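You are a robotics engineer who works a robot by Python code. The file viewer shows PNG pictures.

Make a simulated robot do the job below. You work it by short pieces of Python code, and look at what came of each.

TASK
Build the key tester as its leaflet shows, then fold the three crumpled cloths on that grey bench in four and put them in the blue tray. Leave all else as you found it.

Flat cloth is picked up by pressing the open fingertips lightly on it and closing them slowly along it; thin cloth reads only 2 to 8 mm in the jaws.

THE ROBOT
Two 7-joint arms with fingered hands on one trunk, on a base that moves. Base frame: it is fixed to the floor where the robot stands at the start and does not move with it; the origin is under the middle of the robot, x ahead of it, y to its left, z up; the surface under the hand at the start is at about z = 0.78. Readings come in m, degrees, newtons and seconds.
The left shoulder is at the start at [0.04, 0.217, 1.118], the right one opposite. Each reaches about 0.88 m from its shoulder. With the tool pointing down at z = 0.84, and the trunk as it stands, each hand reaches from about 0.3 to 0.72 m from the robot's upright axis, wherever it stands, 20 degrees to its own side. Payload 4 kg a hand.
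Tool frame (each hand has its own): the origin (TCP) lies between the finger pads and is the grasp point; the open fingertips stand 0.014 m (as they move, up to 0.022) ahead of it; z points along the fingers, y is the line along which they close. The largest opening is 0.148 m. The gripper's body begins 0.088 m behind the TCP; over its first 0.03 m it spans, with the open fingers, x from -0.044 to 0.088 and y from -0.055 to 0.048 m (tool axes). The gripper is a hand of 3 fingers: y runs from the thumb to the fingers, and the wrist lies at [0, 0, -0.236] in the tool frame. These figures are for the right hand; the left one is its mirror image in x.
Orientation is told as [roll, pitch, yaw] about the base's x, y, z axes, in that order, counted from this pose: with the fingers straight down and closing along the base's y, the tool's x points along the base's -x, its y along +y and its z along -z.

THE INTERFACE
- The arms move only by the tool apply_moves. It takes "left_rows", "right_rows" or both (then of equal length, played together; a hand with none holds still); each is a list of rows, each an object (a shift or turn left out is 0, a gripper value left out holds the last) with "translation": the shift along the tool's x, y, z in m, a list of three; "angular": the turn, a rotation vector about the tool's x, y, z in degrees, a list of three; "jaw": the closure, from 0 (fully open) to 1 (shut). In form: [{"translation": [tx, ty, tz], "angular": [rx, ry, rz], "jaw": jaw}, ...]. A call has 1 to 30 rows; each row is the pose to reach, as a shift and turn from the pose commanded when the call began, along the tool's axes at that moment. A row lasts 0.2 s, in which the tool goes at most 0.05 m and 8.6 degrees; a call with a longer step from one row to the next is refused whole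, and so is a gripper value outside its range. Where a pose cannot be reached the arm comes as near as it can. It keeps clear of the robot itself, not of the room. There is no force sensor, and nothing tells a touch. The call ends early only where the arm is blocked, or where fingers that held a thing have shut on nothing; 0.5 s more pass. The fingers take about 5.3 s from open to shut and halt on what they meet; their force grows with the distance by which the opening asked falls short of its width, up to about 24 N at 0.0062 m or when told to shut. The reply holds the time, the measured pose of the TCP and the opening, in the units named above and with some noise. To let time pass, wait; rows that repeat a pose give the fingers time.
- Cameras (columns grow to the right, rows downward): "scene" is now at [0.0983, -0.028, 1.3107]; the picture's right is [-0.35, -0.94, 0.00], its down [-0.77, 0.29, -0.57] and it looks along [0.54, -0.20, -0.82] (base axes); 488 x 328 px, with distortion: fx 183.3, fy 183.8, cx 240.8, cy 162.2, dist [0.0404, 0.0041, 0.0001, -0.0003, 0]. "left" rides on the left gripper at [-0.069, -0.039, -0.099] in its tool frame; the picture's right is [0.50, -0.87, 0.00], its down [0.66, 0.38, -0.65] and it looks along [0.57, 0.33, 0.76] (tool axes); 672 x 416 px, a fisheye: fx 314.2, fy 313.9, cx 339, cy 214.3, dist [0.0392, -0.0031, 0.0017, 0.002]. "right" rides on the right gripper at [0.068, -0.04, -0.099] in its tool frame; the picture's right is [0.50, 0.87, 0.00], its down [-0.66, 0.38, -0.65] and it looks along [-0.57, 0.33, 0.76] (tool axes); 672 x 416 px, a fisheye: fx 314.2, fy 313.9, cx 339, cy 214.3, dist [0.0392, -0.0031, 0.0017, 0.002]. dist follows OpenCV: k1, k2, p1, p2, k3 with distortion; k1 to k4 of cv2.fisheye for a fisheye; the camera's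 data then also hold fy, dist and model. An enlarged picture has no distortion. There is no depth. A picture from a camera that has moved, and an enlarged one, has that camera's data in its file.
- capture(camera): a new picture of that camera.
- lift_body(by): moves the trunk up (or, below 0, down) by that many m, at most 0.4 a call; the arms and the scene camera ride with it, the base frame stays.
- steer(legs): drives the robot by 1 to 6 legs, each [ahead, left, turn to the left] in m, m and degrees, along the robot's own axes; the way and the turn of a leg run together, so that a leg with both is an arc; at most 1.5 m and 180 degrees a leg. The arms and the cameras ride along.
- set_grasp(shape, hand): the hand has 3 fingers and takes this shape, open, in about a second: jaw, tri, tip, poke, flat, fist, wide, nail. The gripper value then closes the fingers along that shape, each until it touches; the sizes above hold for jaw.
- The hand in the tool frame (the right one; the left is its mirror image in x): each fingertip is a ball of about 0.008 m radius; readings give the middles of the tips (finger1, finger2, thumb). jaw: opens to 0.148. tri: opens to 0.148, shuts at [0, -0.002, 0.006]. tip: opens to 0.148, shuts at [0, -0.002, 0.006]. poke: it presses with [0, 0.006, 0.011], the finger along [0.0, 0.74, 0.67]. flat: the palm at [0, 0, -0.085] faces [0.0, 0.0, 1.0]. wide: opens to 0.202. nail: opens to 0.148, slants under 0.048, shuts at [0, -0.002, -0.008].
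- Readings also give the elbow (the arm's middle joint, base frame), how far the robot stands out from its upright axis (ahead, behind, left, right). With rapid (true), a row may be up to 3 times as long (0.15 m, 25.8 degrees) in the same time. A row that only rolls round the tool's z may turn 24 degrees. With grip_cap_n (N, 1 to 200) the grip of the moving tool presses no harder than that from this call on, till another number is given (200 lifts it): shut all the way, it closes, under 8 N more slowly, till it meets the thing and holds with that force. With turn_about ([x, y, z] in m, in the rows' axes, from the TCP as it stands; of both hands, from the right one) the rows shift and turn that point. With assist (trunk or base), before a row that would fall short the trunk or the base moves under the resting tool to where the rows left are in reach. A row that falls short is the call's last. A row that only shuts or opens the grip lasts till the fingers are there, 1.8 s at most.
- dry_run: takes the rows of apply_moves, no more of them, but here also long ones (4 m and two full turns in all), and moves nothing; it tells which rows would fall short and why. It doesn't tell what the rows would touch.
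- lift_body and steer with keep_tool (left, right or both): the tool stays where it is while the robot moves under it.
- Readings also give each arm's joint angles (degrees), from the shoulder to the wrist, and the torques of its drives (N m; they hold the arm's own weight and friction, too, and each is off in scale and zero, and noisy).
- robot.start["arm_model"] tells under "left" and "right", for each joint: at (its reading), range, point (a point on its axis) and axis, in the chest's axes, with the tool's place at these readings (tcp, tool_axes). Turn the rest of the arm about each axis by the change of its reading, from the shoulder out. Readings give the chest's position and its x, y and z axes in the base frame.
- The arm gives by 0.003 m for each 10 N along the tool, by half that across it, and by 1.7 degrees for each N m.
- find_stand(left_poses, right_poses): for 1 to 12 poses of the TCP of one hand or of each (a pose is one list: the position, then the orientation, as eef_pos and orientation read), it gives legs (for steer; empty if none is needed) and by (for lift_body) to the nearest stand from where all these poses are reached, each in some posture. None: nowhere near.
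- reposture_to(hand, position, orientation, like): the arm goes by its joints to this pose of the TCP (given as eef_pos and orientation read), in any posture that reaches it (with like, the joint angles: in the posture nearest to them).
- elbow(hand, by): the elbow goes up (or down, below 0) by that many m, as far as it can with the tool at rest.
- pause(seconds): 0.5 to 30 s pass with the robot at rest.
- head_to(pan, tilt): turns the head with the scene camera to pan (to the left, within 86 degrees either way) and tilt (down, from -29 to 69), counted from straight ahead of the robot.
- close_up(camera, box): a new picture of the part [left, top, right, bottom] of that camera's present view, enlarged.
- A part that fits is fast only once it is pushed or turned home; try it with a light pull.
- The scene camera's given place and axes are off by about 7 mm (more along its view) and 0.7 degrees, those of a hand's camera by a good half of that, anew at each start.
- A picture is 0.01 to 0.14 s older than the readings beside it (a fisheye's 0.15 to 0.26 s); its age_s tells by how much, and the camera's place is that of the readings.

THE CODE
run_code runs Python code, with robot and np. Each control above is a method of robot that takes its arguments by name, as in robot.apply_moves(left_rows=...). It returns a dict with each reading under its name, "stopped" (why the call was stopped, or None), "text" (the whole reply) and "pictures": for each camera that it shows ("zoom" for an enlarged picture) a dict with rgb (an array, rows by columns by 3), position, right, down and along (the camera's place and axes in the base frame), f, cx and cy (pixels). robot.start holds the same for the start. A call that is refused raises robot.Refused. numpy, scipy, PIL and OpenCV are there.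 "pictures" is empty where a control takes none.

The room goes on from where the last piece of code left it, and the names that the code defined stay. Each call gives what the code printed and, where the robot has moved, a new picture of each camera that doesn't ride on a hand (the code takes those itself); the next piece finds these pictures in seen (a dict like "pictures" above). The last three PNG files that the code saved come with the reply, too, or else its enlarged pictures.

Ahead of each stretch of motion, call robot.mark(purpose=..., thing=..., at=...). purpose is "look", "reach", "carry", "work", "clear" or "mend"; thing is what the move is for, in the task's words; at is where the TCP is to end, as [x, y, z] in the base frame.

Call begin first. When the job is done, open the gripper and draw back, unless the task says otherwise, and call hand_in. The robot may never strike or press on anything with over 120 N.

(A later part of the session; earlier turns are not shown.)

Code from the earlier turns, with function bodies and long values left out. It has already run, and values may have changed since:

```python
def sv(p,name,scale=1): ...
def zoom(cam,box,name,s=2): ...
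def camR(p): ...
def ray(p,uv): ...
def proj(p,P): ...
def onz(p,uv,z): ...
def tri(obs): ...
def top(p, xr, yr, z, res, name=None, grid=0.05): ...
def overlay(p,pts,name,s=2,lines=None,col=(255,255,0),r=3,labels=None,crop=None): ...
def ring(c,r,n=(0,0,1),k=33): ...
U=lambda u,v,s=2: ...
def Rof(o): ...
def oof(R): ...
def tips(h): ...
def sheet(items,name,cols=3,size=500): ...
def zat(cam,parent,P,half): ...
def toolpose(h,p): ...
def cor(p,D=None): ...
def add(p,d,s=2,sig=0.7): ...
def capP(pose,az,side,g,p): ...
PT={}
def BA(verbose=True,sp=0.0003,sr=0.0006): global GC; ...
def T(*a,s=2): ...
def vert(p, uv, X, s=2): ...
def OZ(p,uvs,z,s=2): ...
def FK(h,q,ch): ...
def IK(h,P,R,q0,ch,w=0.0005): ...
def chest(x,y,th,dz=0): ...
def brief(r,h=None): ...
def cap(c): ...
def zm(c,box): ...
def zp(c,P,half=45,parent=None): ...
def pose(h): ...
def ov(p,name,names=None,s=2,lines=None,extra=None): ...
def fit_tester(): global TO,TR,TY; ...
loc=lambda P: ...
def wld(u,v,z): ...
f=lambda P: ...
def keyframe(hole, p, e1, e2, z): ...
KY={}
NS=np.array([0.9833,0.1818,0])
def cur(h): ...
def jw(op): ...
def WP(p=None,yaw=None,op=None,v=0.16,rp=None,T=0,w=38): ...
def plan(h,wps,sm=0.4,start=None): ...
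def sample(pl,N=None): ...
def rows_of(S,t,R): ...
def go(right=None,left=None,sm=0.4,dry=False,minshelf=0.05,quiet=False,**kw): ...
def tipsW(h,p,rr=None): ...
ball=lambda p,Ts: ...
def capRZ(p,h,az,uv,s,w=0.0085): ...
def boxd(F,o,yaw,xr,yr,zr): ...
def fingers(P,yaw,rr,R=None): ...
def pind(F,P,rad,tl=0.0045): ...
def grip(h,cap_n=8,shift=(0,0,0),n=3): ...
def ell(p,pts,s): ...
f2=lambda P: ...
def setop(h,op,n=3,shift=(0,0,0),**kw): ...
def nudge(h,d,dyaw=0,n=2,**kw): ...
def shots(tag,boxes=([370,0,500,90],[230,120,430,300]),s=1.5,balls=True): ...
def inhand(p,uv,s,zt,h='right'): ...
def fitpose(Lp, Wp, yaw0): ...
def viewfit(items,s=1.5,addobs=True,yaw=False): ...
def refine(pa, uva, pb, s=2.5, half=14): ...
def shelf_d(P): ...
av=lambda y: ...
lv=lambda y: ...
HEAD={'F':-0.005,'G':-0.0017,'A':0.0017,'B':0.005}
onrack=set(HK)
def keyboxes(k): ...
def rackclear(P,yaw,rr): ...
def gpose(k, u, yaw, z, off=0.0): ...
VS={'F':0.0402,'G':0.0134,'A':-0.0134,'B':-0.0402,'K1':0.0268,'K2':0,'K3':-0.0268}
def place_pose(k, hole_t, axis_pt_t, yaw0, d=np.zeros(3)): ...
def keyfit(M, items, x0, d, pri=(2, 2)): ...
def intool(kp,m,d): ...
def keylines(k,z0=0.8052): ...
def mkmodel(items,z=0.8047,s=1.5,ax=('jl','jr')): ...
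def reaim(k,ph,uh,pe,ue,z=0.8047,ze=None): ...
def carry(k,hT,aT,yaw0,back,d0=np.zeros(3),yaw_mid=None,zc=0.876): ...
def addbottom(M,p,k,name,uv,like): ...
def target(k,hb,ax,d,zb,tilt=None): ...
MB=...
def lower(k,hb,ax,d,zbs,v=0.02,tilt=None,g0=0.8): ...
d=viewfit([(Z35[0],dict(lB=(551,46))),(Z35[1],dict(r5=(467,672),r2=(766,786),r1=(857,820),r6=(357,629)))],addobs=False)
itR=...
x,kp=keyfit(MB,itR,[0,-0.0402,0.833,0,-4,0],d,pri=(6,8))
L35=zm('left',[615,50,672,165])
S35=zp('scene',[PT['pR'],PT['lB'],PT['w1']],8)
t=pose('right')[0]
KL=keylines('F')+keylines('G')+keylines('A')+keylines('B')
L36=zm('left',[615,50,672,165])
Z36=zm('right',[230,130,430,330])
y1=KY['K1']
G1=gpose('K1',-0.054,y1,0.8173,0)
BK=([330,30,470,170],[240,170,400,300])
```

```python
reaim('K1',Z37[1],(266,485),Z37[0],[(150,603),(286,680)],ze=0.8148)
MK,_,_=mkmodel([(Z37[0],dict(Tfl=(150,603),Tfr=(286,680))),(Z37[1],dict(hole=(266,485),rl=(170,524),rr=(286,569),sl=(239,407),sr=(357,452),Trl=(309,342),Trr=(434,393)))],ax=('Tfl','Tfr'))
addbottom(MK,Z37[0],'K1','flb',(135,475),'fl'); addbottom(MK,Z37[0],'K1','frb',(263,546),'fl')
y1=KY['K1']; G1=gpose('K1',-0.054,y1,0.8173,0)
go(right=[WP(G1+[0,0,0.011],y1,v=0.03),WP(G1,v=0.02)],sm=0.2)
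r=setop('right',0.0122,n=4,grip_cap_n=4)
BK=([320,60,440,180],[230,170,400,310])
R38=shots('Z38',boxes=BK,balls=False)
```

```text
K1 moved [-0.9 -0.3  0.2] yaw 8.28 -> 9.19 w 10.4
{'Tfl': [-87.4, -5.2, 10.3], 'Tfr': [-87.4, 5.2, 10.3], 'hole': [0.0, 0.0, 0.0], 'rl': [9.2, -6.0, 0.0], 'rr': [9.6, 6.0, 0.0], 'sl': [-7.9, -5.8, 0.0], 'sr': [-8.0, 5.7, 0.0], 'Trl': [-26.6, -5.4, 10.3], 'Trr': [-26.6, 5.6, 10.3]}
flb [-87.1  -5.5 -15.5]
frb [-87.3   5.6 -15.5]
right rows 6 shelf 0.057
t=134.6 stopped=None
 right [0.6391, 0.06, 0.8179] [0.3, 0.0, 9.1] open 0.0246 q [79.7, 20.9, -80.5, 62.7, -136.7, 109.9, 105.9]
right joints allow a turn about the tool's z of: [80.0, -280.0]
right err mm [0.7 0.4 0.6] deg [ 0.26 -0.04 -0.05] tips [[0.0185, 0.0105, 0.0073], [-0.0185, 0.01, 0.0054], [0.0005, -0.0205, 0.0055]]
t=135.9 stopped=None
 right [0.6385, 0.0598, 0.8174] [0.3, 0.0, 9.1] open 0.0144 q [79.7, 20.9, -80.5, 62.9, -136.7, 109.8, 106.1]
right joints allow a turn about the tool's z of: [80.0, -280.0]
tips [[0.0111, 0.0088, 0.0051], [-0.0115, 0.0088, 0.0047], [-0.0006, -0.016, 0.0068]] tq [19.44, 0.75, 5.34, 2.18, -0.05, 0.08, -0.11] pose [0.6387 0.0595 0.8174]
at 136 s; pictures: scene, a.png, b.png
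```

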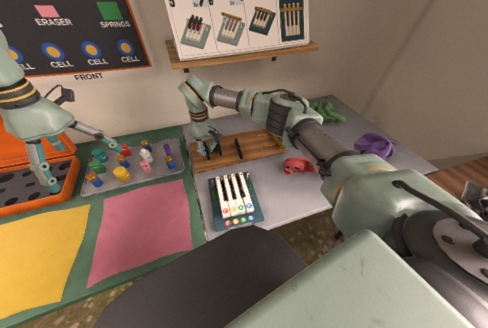

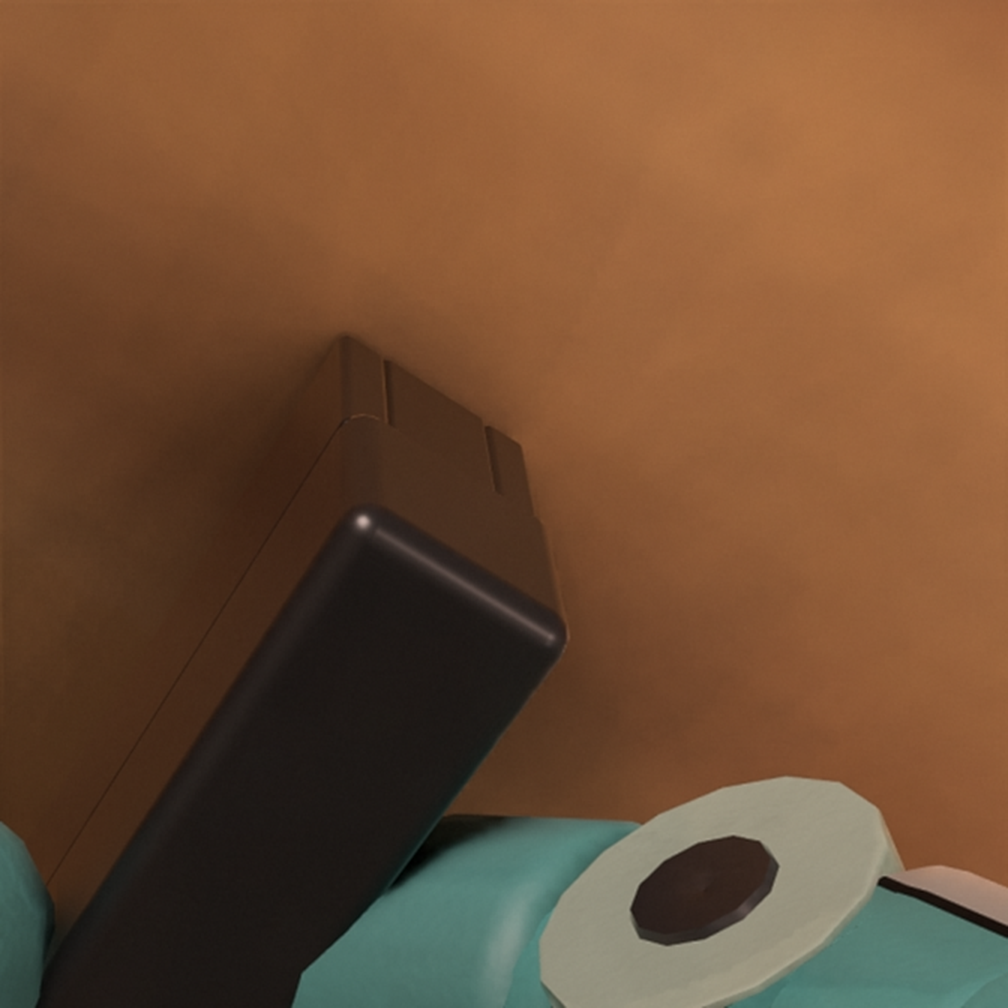

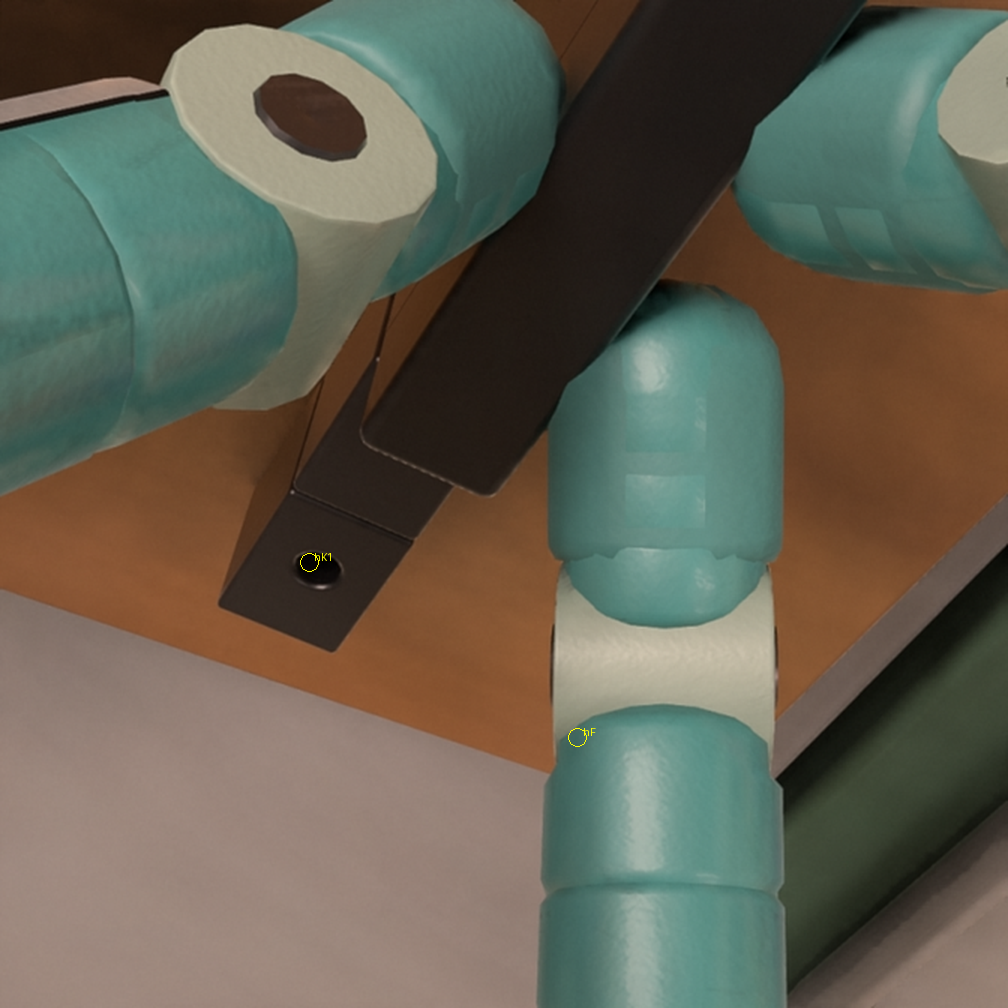

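```python
_,hT,aT=mkmodel([(Z38[0],dict(Tfl=(362,521),Tfr=(552,636))),(Z38[1],dict(hole=(317,570)))],ax=('Tfl','Tfr')); print(hT,aT)
carry('K1',hT,aT,5,av(9),zc=0.887)
R39=shots('Z39',boxes=BK+([200,0,420,140],),balls=False)
for z in Z39: print(ov(z,'/tmp/w/x.jpg',s=1.5))
L39=zm('left',[615,50,672,165])
```

```text
{'Tfl': [-87.9, -5.2, 10.3], 'Tfr': [-87.6, 5.2, 10.3], 'hole': [0.0, 0.0, 0.0]}
[-0.0544 -0.0035  0.0127] [ 0.0333 -0.0038  0.0126]
right rows 17 shelf 0.058
t=139.8 stopped=None
 right [0.4324, 0.0076, 0.8608] [-0.3, 0.3, 5.0] open 0.0161 q [76.8, 35.7, -76.5, 121.4, -140.4, 125.3, 144.4]
right joints allow a turn about the tool's z of: [40.0, -340.0]
right err mm [-0.2 -0.8  0.1] deg [-0.31  0.2   0.45] tips [[0.0103, 0.008, 0.0044], [-0.0134, 0.008, 0.0045], [0.0003, -0.016, 0.0059]]
{'sL': (394, 981), 'b1': (281, 478), 'w1': (720, 53)}
{'r1': (468, 464), 'r2': (349, 417), 'r3': (223, 365), 'r4': (91, 313), 'sL': (826, 133), 'tF': (468, 859), 'pL': (727, 552)}
{'b3': (285, 501), 'sL': (764, 1003), 'w4': (313, 94), 'b1': (707, 747), 'b2': (510, 632), 'w1': (930, 530), 'w2': (750, 403), 'w3': (546, 262)}
at 140 s; pictures: scene, a.png, b.png, c.png
```

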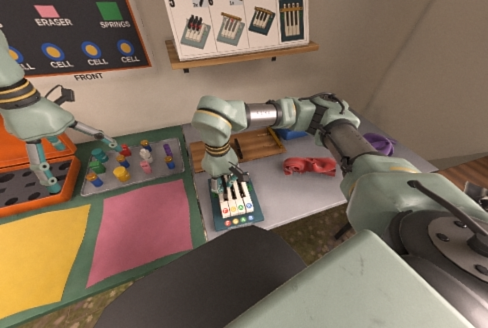

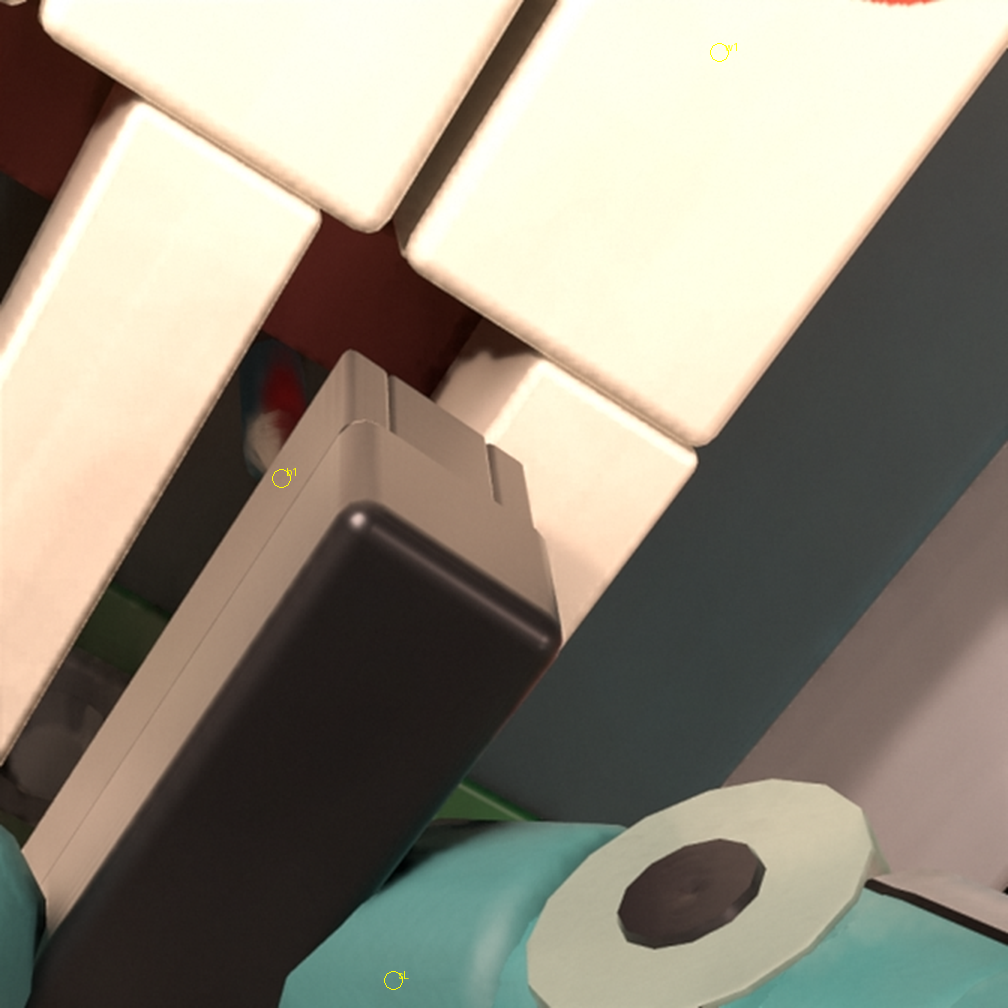

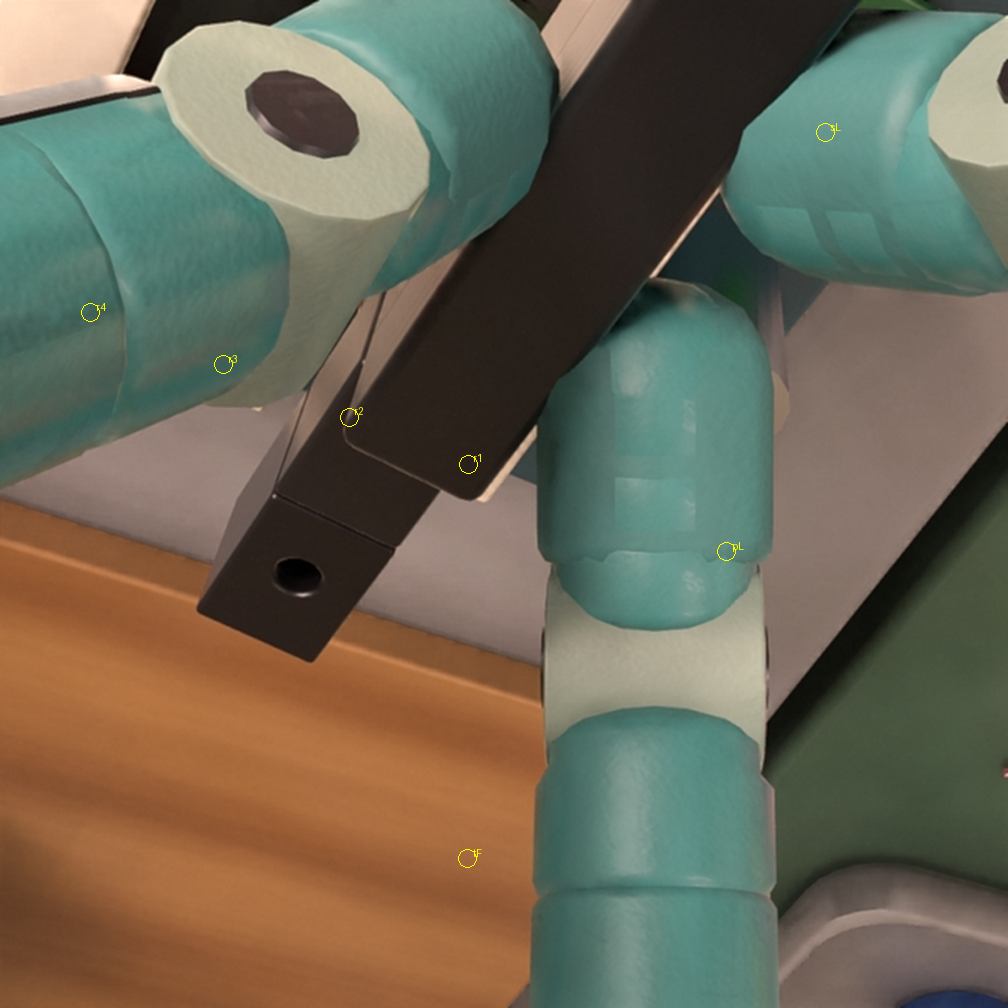

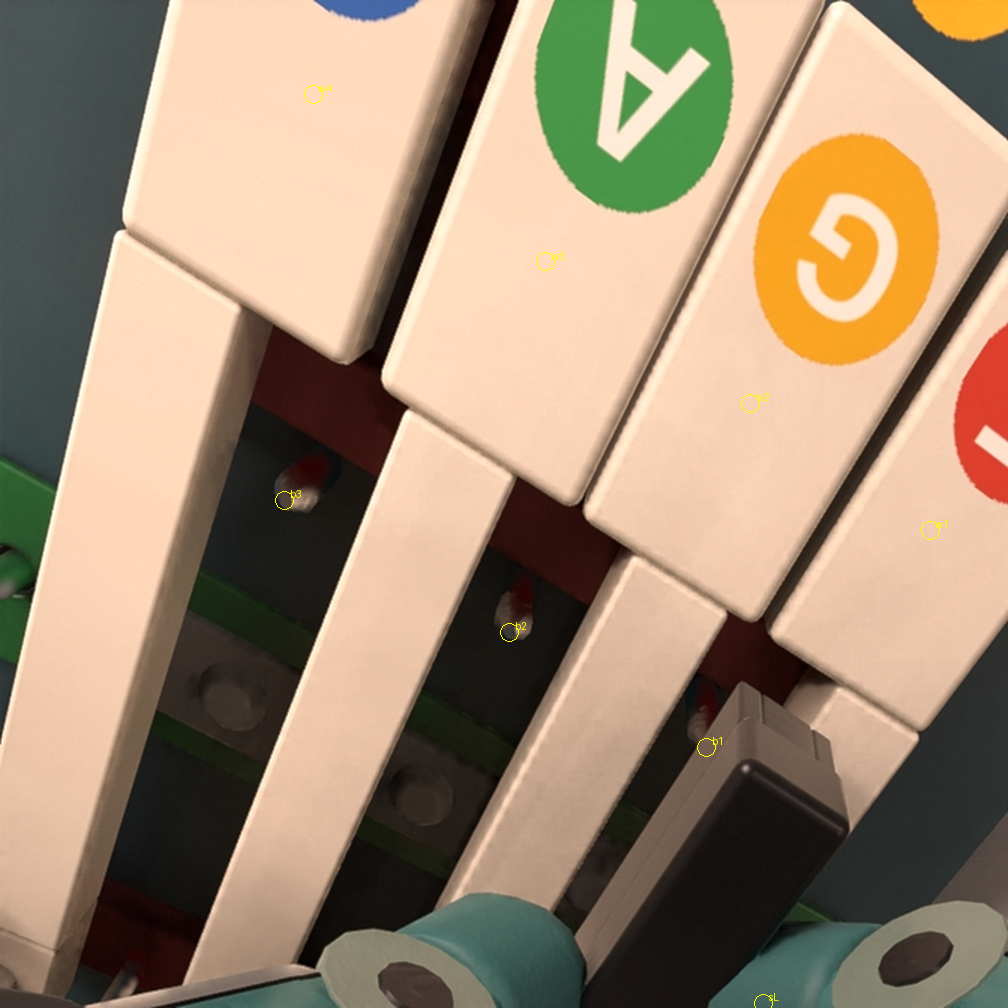

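```python
d=np.array([-0.0002,0.0001,0.0001])
itR=[(Z39[0],1.5,1.5,dict(Tfl=(357,519),Tfr=(545,644),flb=(351,350),frb=(523,464))),(Z39[1],1.5,1.2,dict(hole=(298,577),rl=(197,609),rr=(313,662),sl=(274,495),sr=(395,547),Trl=(345,441),Trr=(473,500)))]
x,kp=keyfit(MK,itR,[0,0.0268,0.848,0,0,0],d,pri=(4,2))
print('hole bottom',kp([0,0,-0.016])*1e3,'slot',kp([-0.074,0,-0.016])*1e3)
L39b=zm('left',[635,55,672,125]); ov(L39b,'a.png',s=2,extra=[wld(*kp([0,0,0])),wld(*kp([-0.008,0.006,-0.0155])),wld(*kp([0.0095,0.006,-0.0155]))])
g=lambda uv:np.round(loc(OZ(Z39[2],uv,0.8211,1.5)-d)[:,:2]*1e3,1).tolist()
print('tail edges at the front: B left',g([(240,307)]),'A',g([(409,413),(513,479)]),'G',g([(636,557),(725,614)]),'F',g([(842,688),(918,737)]))
```

```text
hole uvz mm [ -0.   24.8 849.4] rpy [ 4.97 -0.62 -1.13] sd [0.13 0.09 0.17] [0.26 0.18 0.09] maxres 1.9
hole bottom [  0.1902  26.144  833.4499] slot [-73.7911  27.5995 832.6493]
tail edges at the front: B left [[-89.3, -35.0]] A [[-89.4, -17.9], [-89.3, -6.4]] G [[-89.3, 8.1], [-89.2, 19.4]] F [[-89.2, 35.3], [-89.1, 46.4]]
at 140 s; pictures: a.png
```

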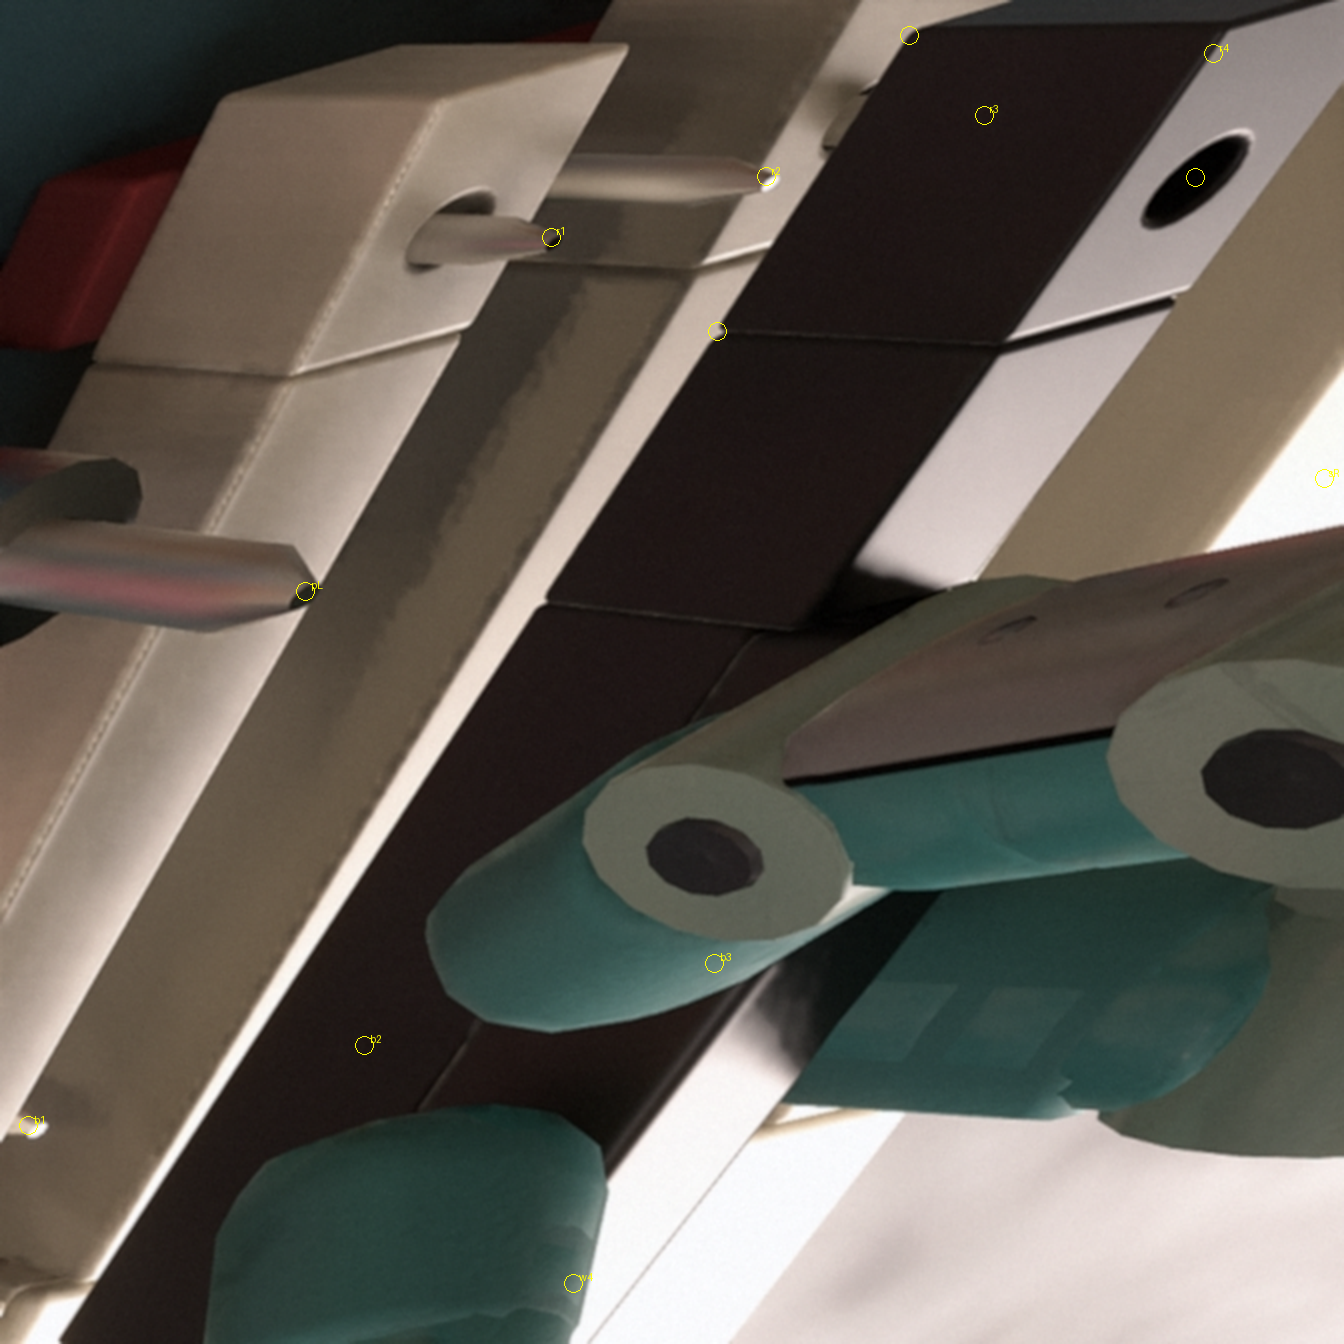

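```python
import inspect
print(x,kp,d)
print(pose('right'))
```

```text
[-0.      0.0248  0.8494  4.9749 -0.6199 -1.1271] <function keyfit.<locals>.<lambda> at 0x7ff87163e5c0> [-0.0002  0.0001  0.0001]
(array([0.4328, 0.0073, 0.8608]), array([[-0.9961, -0.0881, -0.0031],
       [-0.0881,  0.9961, -0.0055],
       [ 0.0035, -0.0052, -1.    ]]))
at 140 s; pictures: none, as the robot has not moved
```

```python
print(VS)
hb=intool(kp,[0,0,-0.016],d); axp=intool(kp,[-0.074,0,-0.016],d)
print(target('K1',hb,axp,d,0.8285,[-0.8*x[3],-0.6*x[4]]))
lower('K1',hb,axp,d,[0.8285],tilt=[-0.8*x[3],-0.6*x[4]])
robot.pause(seconds=0.5)
P=shots('Z',BK,balls=False)
```

```text
{'F': 0.0402, 'G': 0.0134, 'A': -0.0134, 'B': -0.0402, 'K1': 0.0268, 'K2': 0, 'K3': -0.0268}
(array([0.4325, 0.0088, 0.8559]), np.float64(6.120540778324985), array([-4.2767,  0.5895]))
t=141.4 stopped=None
 right [0.4325, 0.0087, 0.8565] [-3.9, 0.3, 5.7] open 0.0159 q [78.5, 33.4, -79.8, 119.6, -141.2, 127.4, 143.6]
right joints allow a turn about the tool's z of: [50.0, -340.0]
right err mm [ 0.1 -0.4  0.6] deg [ 0.35 -0.34 -0.47] tips [[0.0103, 0.008, 0.0044], [-0.0132, 0.0075, 0.0054], [0.0003, -0.016, 0.0059]]
  hole bottom now [  0.2  -0.7 829.4] axis pt [-73.8  -0.1 828.5]
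at 142 s; pictures: scene, a.png, b.png
```

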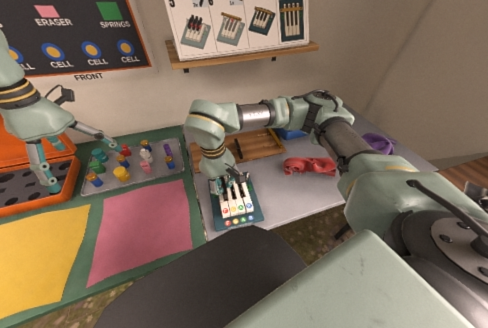

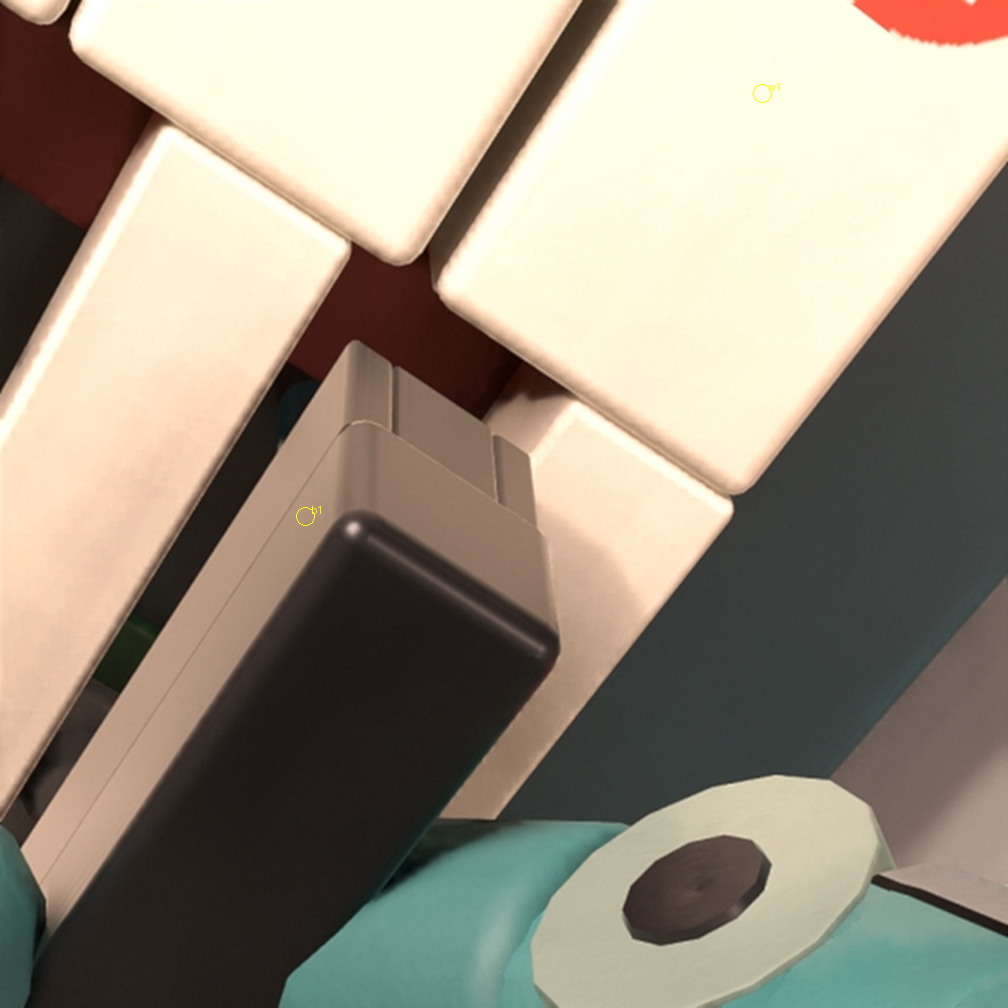

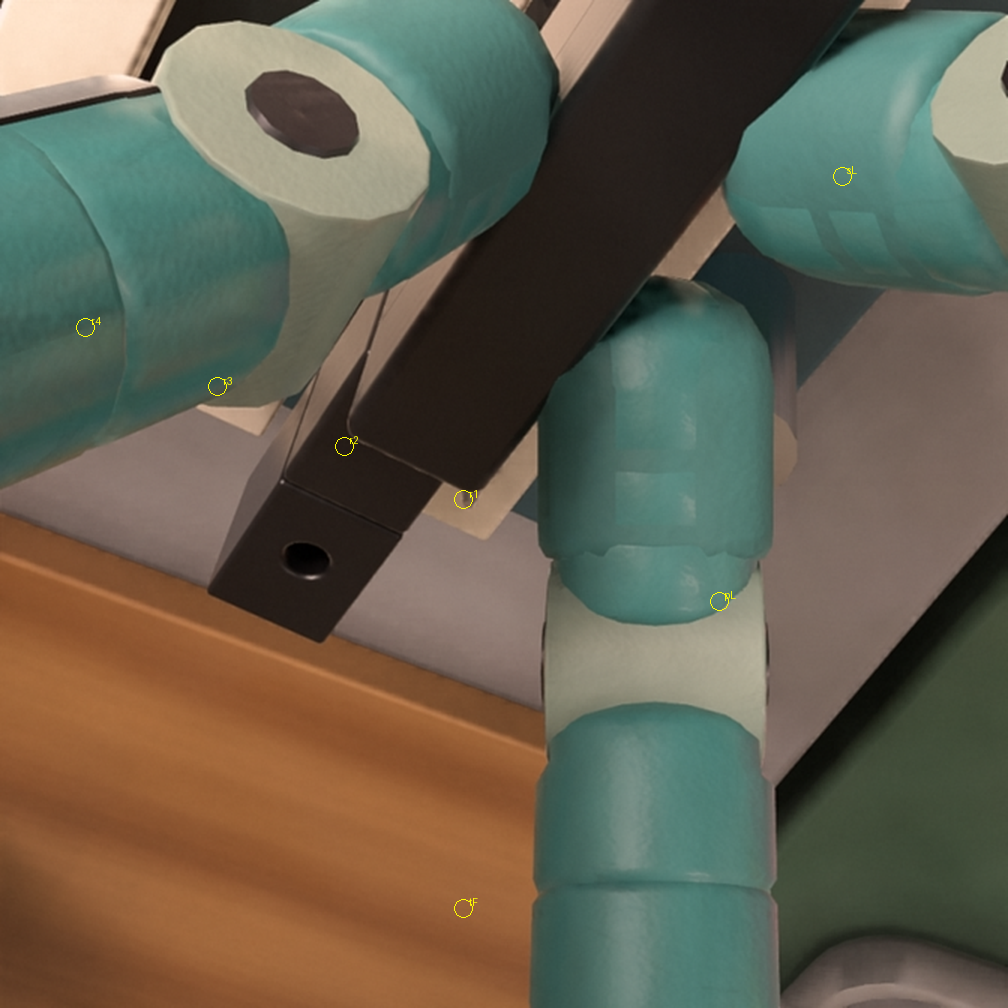

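```python
lower('K1',hb,axp,d,[0.8112],g0=0.7)
robot.pause(seconds=0.5)
P=shots('Z2',BK,balls=False)
zl=zm('left',[615,50,672,165]); sv(zl,'c.png',1)
```

```text
t=143.5 stopped=None
 right [0.4324, 0.009, 0.8385] [-3.9, 0.4, 6.1] open 0.0159 q [76.5, 33.4, -80.7, 119.2, -142.6, 125.6, 143.6]
right joints allow a turn about the tool's z of: [40.0, -340.0]
right err mm [0.1 0.1 0.2] deg [-0.03  0.08 -0.  ] tips [[0.0103, 0.008, 0.0044], [-0.0132, 0.0075, 0.0054], [0.0003, -0.016, 0.0059]]
  hole bottom now [  0.2   0.  811.3] axis pt [-73.8   0.  810.6]
at 144 s; pictures: scene, a.png, b.png, c.png
```

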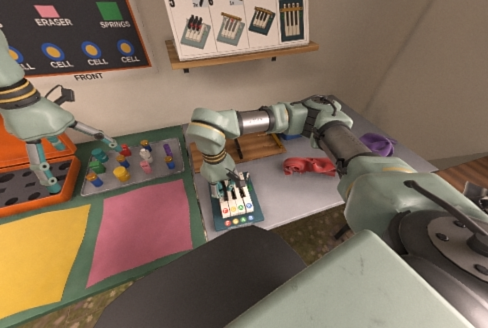

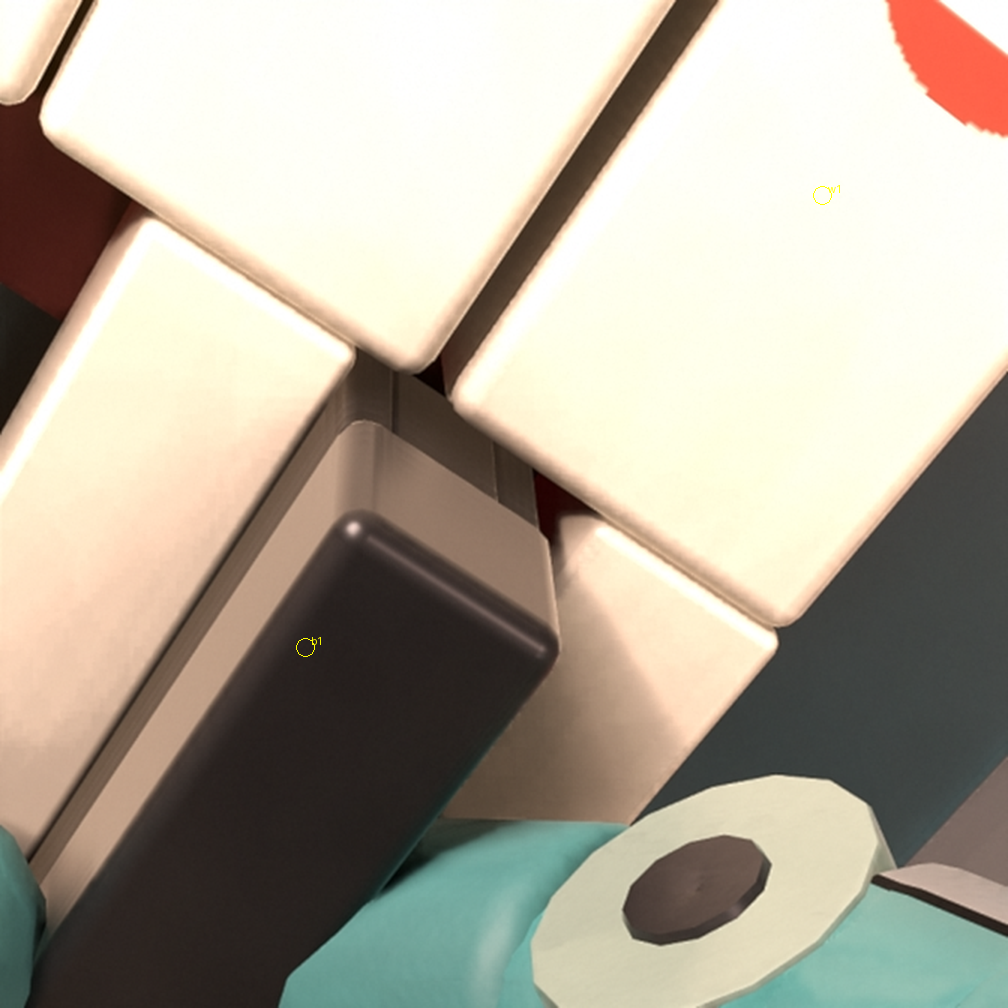

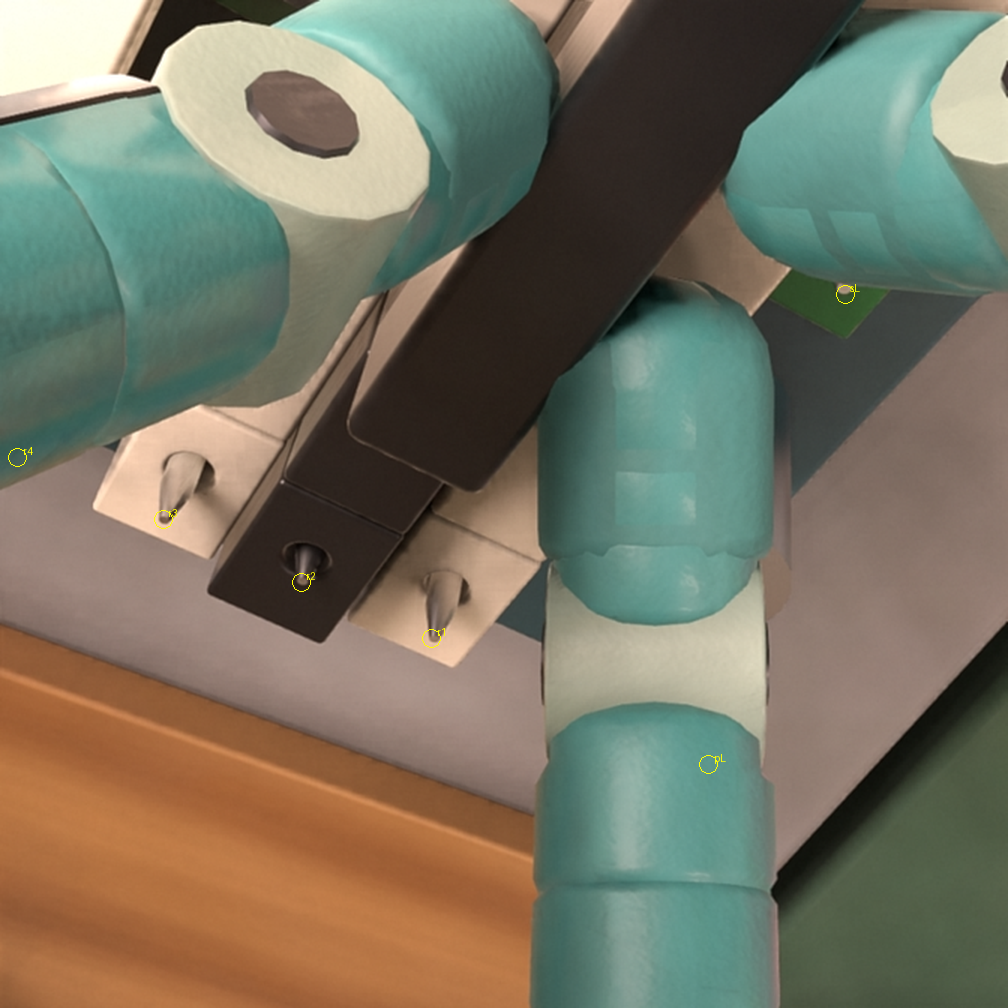

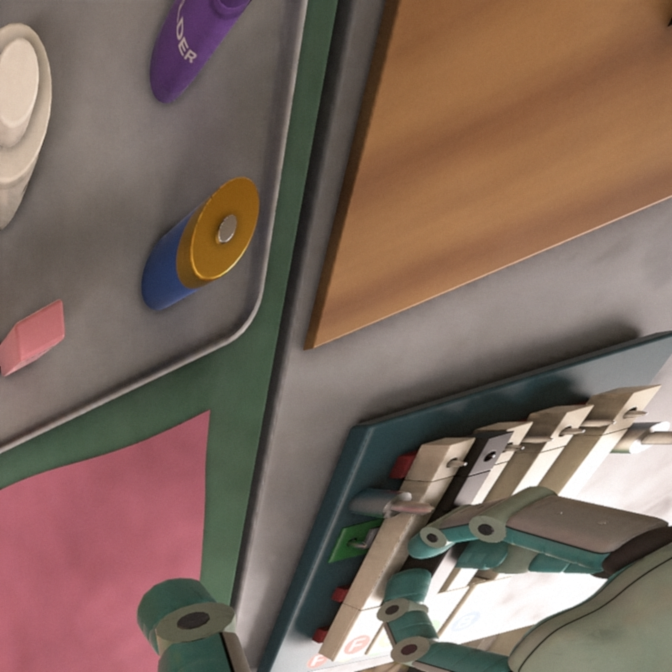

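```python
t=pose('right')[0]
k='K2'; G=gpose(k,-0.054,KY[k],0.8173); print(G,KY, G[:2]@np.array([0.9833,0.1818]))
bk=av(9)
H=G+[0,0,0.018]-0.008*bk
print(shelf_d(H+[0,0,0.236]),shelf_d(G+[0,0,0.236]))
robot.mark(purpose='clear',thing='black key',at=(t+[0,0,0.04]).tolist())
go(right=[WP(op=0.0225),WP(T=0.4),WP(t+[0,0,0.04],5,v=0.07)])
onrack.discard('K1')
P=shots('Z3',([200,60,460,320],),balls=False)
```

```text
[0.6586 0.0083 0.8173] {'B': np.float64(195.14886581056047), 'G': np.float64(189.42715230057914), 'A': np.float64(5.987257273925757), 'K3': np.float64(186.12608415926184), 'K2': np.float64(8.433888551111357), 'K1': np.float64(9.190407762172397), 'F': np.float64(8.42726898867905)} 0.6491570298528321
0.05156509504328397 0.05826596406716733
right rows 9 shelf 0.256
t=146.4 stopped=None
 right [0.4319, 0.009, 0.8778] [-0.4, -0.1, 5.1] open 0.0230 q [78.9, 35.3, -76.0, 121.6, -139.1, 126.9, 144.3]
right joints allow a turn about the tool's z of: [50.0, -340.0]
right err mm [-0.4  0.3 -0.4] deg [-0.46 -0.11  0.1 ] tips [[0.0159, 0.0091, 0.0045], [-0.0159, 0.0089, 0.0061], [0.0, -0.0188, 0.0066]]
at 146 s; pictures: scene, a.png
```

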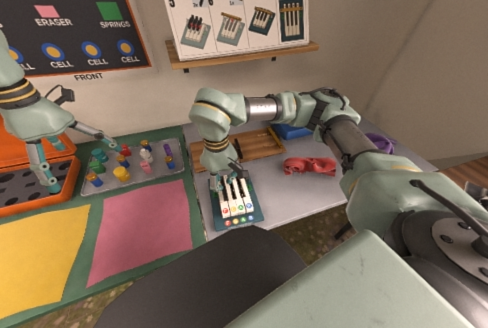

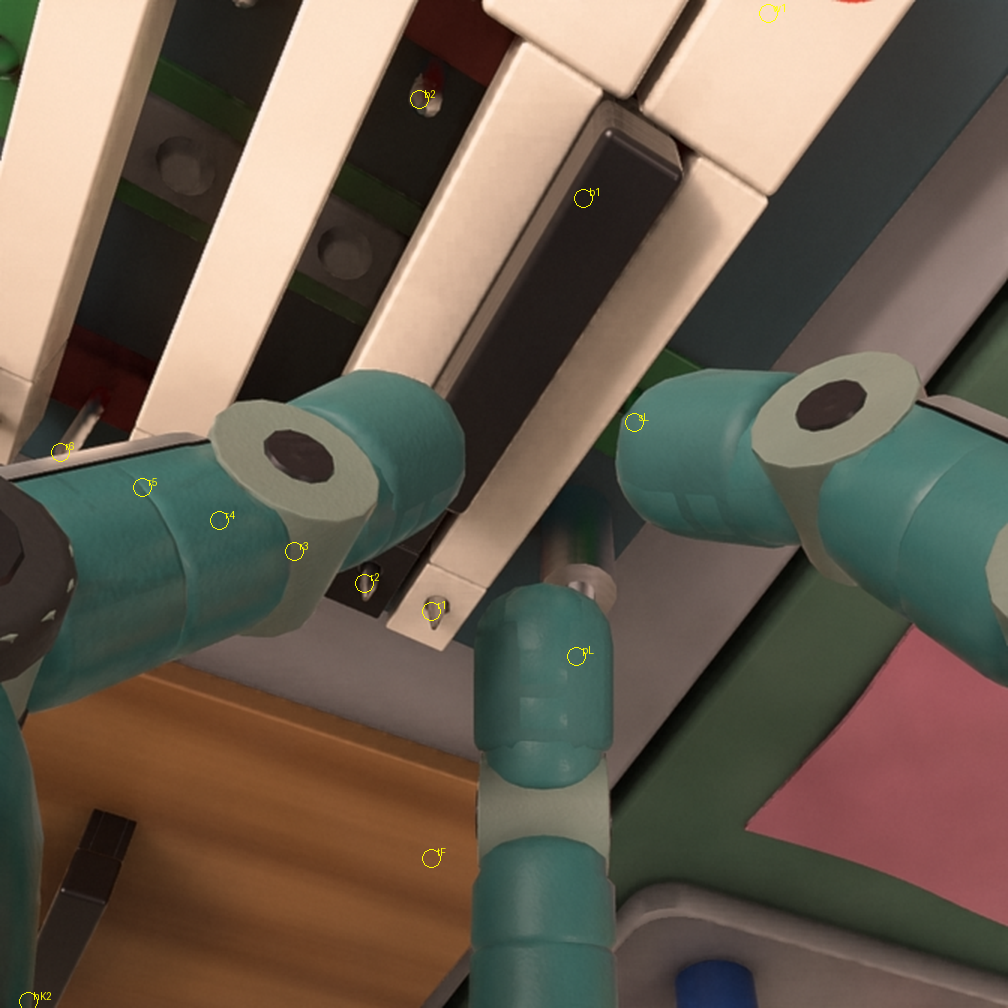

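```python
k='K2'
robot.mark(purpose='reach',thing='black key',at=G.tolist())
H=G+[0,0,0.018]-0.010*bk
go(right=[WP(G-0.05*bk+[0,0,0.045],KY[k],op=0.025,v=0.15),WP(H,KY[k],v=0.07)])
robot.pause(seconds=0.5)
P=shots('Z',BK,balls=False)
```

```text
right rows 12 shelf 0.053
t=149.2 stopped=None
 right [0.6489, 0.0078, 0.8339] [0.4, 0.3, 8.7] open 0.0254 q [81.5, 28.0, -81.5, 67.2, -134.3, 110.7, 103.5]
right joints allow a turn about the tool's z of: [80.0, -280.0]
right err mm [ 0.3  0.8 -1.3] deg [0.34 0.25 0.3 ] tips [[0.0172, 0.0104, 0.0045], [-0.0182, 0.0091, 0.0055], [0.0004, -0.0202, 0.0063]]
at 150 s; pictures: scene, a.png, b.png
```

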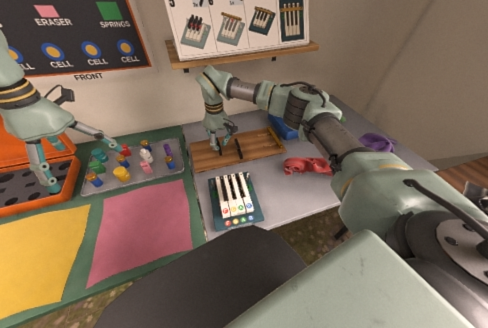

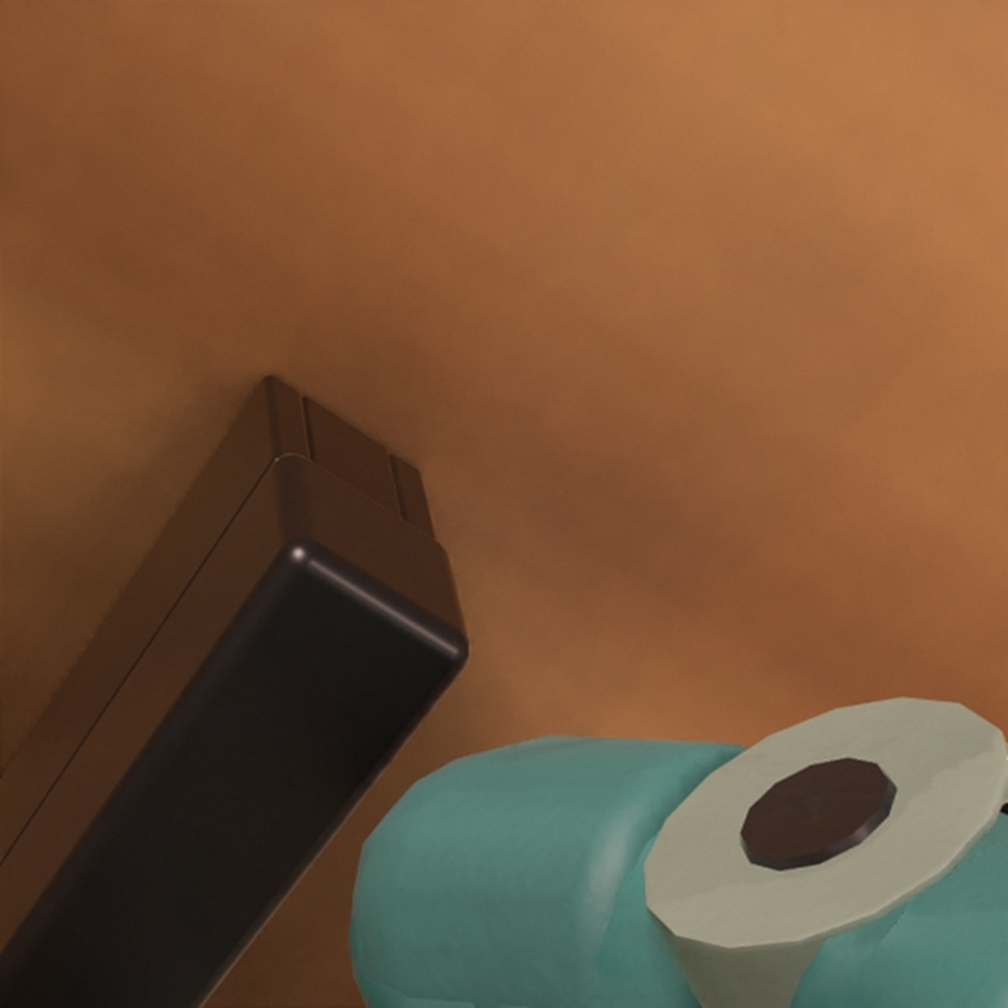

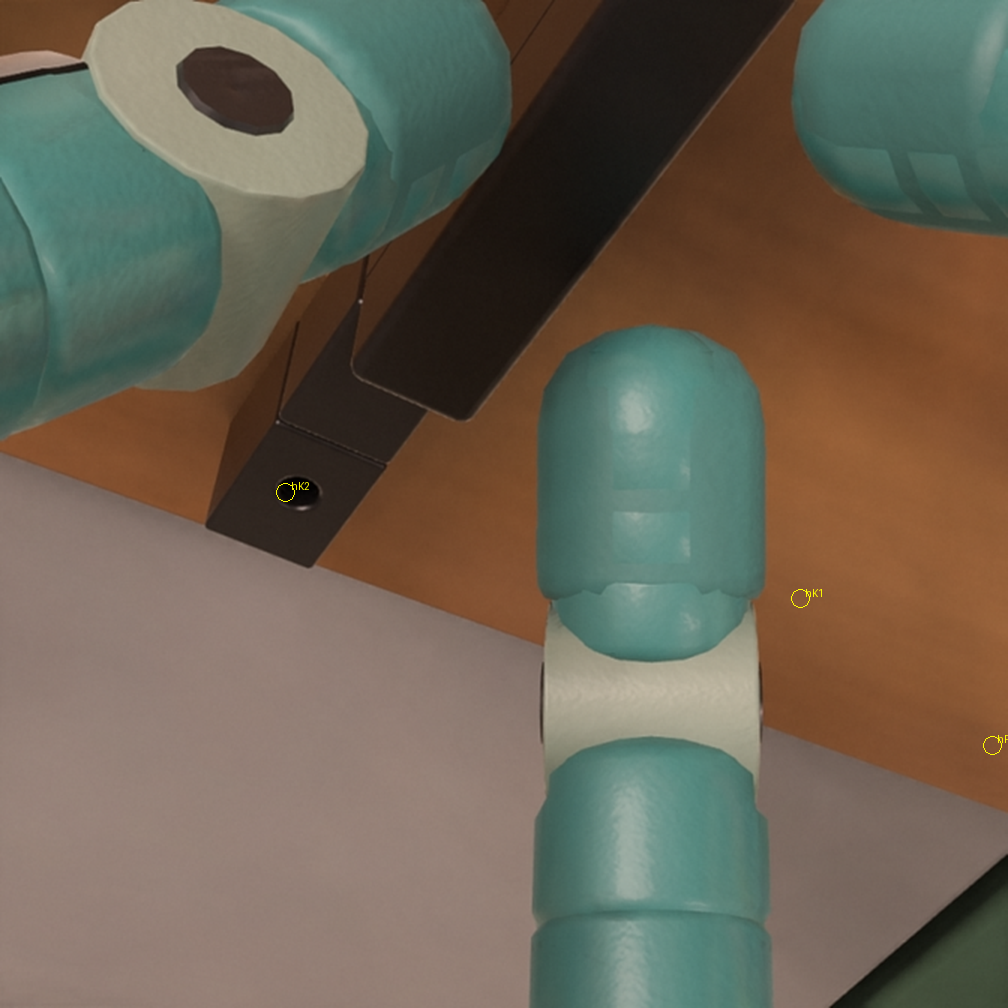

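```python
print({a:np.round(b*1e3,1).tolist() for a,b in MK.items()})
reaim(k,Z[1],(299,492),Z[0],[(295,548),(464,655)],ze=0.8148)
G=gpose(k,-0.054,KY[k],0.8173); print(G, shelf_d(G+[0,0,0.236]))
t=pose('right')[0]
go(right=[WP(np.r_[G[:2]-0.002*bk[:2],t[2]-0.007],KY[k],v=0.04),WP(G,v=0.03)],sm=0.3)
setop('right',0.0122,n=4,grip_cap_n=4)
robot.pause(seconds=0.5)
P=shots('Z',BK,balls=False)
```

```text
{'Tfl': [-87.4, -5.2, 10.3], 'Tfr': [-87.4, 5.2, 10.3], 'hole': [0.0, 0.0, 0.0], 'rl': [9.2, -6.0, 0.0], 'rr': [9.6, 6.0, 0.0], 'sl': [-7.9, -5.8, 0.0], 'sr': [-8.0, 5.7, 0.0], 'Trl': [-26.6, -5.4, 10.3], 'Trr': [-26.6, 5.6, 10.3], 'flb': [-87.1, -5.5, -15.5], 'frb': [-87.3, 5.6, -15.5]}
K2 moved [-0.9  1.   0. ] yaw 8.43 -> 6.38 w 11.1
[0.6577 0.0113 0.8173] 0.0584997541993317
right rows 5 shelf 0.053
t=151.0 stopped=None
 right [0.6574, 0.0112, 0.8177] [-0.3, 0.0, 6.1] open 0.0254 q [80.2, 26.0, -81.5, 63.2, -135.2, 109.1, 105.0]
right joints allow a turn about the tool's z of: [80.0, -280.0]
right err mm [-0.1 -0.2  0.3] deg [-0.32 -0.04 -0.32] tips [[0.0172, 0.0104, 0.0045], [-0.0182, 0.0091, 0.0055], [0.0004, -0.0202, 0.0063]]
t=152.3 stopped=None
 right [0.6573, 0.0113, 0.8177] [-0.3, 0.0, 6.1] open 0.0170 q [80.2, 26.0, -81.5, 63.3, -135.2, 109.0, 105.1]
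right joints allow a turn about the tool's z of: [80.0, -280.0]
tips [[0.0118, 0.0079, 0.0054], [-0.0099, 0.0079, 0.0045], [-0.0003, -0.0162, 0.0064]] tq [19.43, 1.57, 5.47, 2.09, -0.02, 0.04, -0.06] pose [0.6575 0.0111 0.8176]
at 153 s; pictures: scene, a.png, b.png
```

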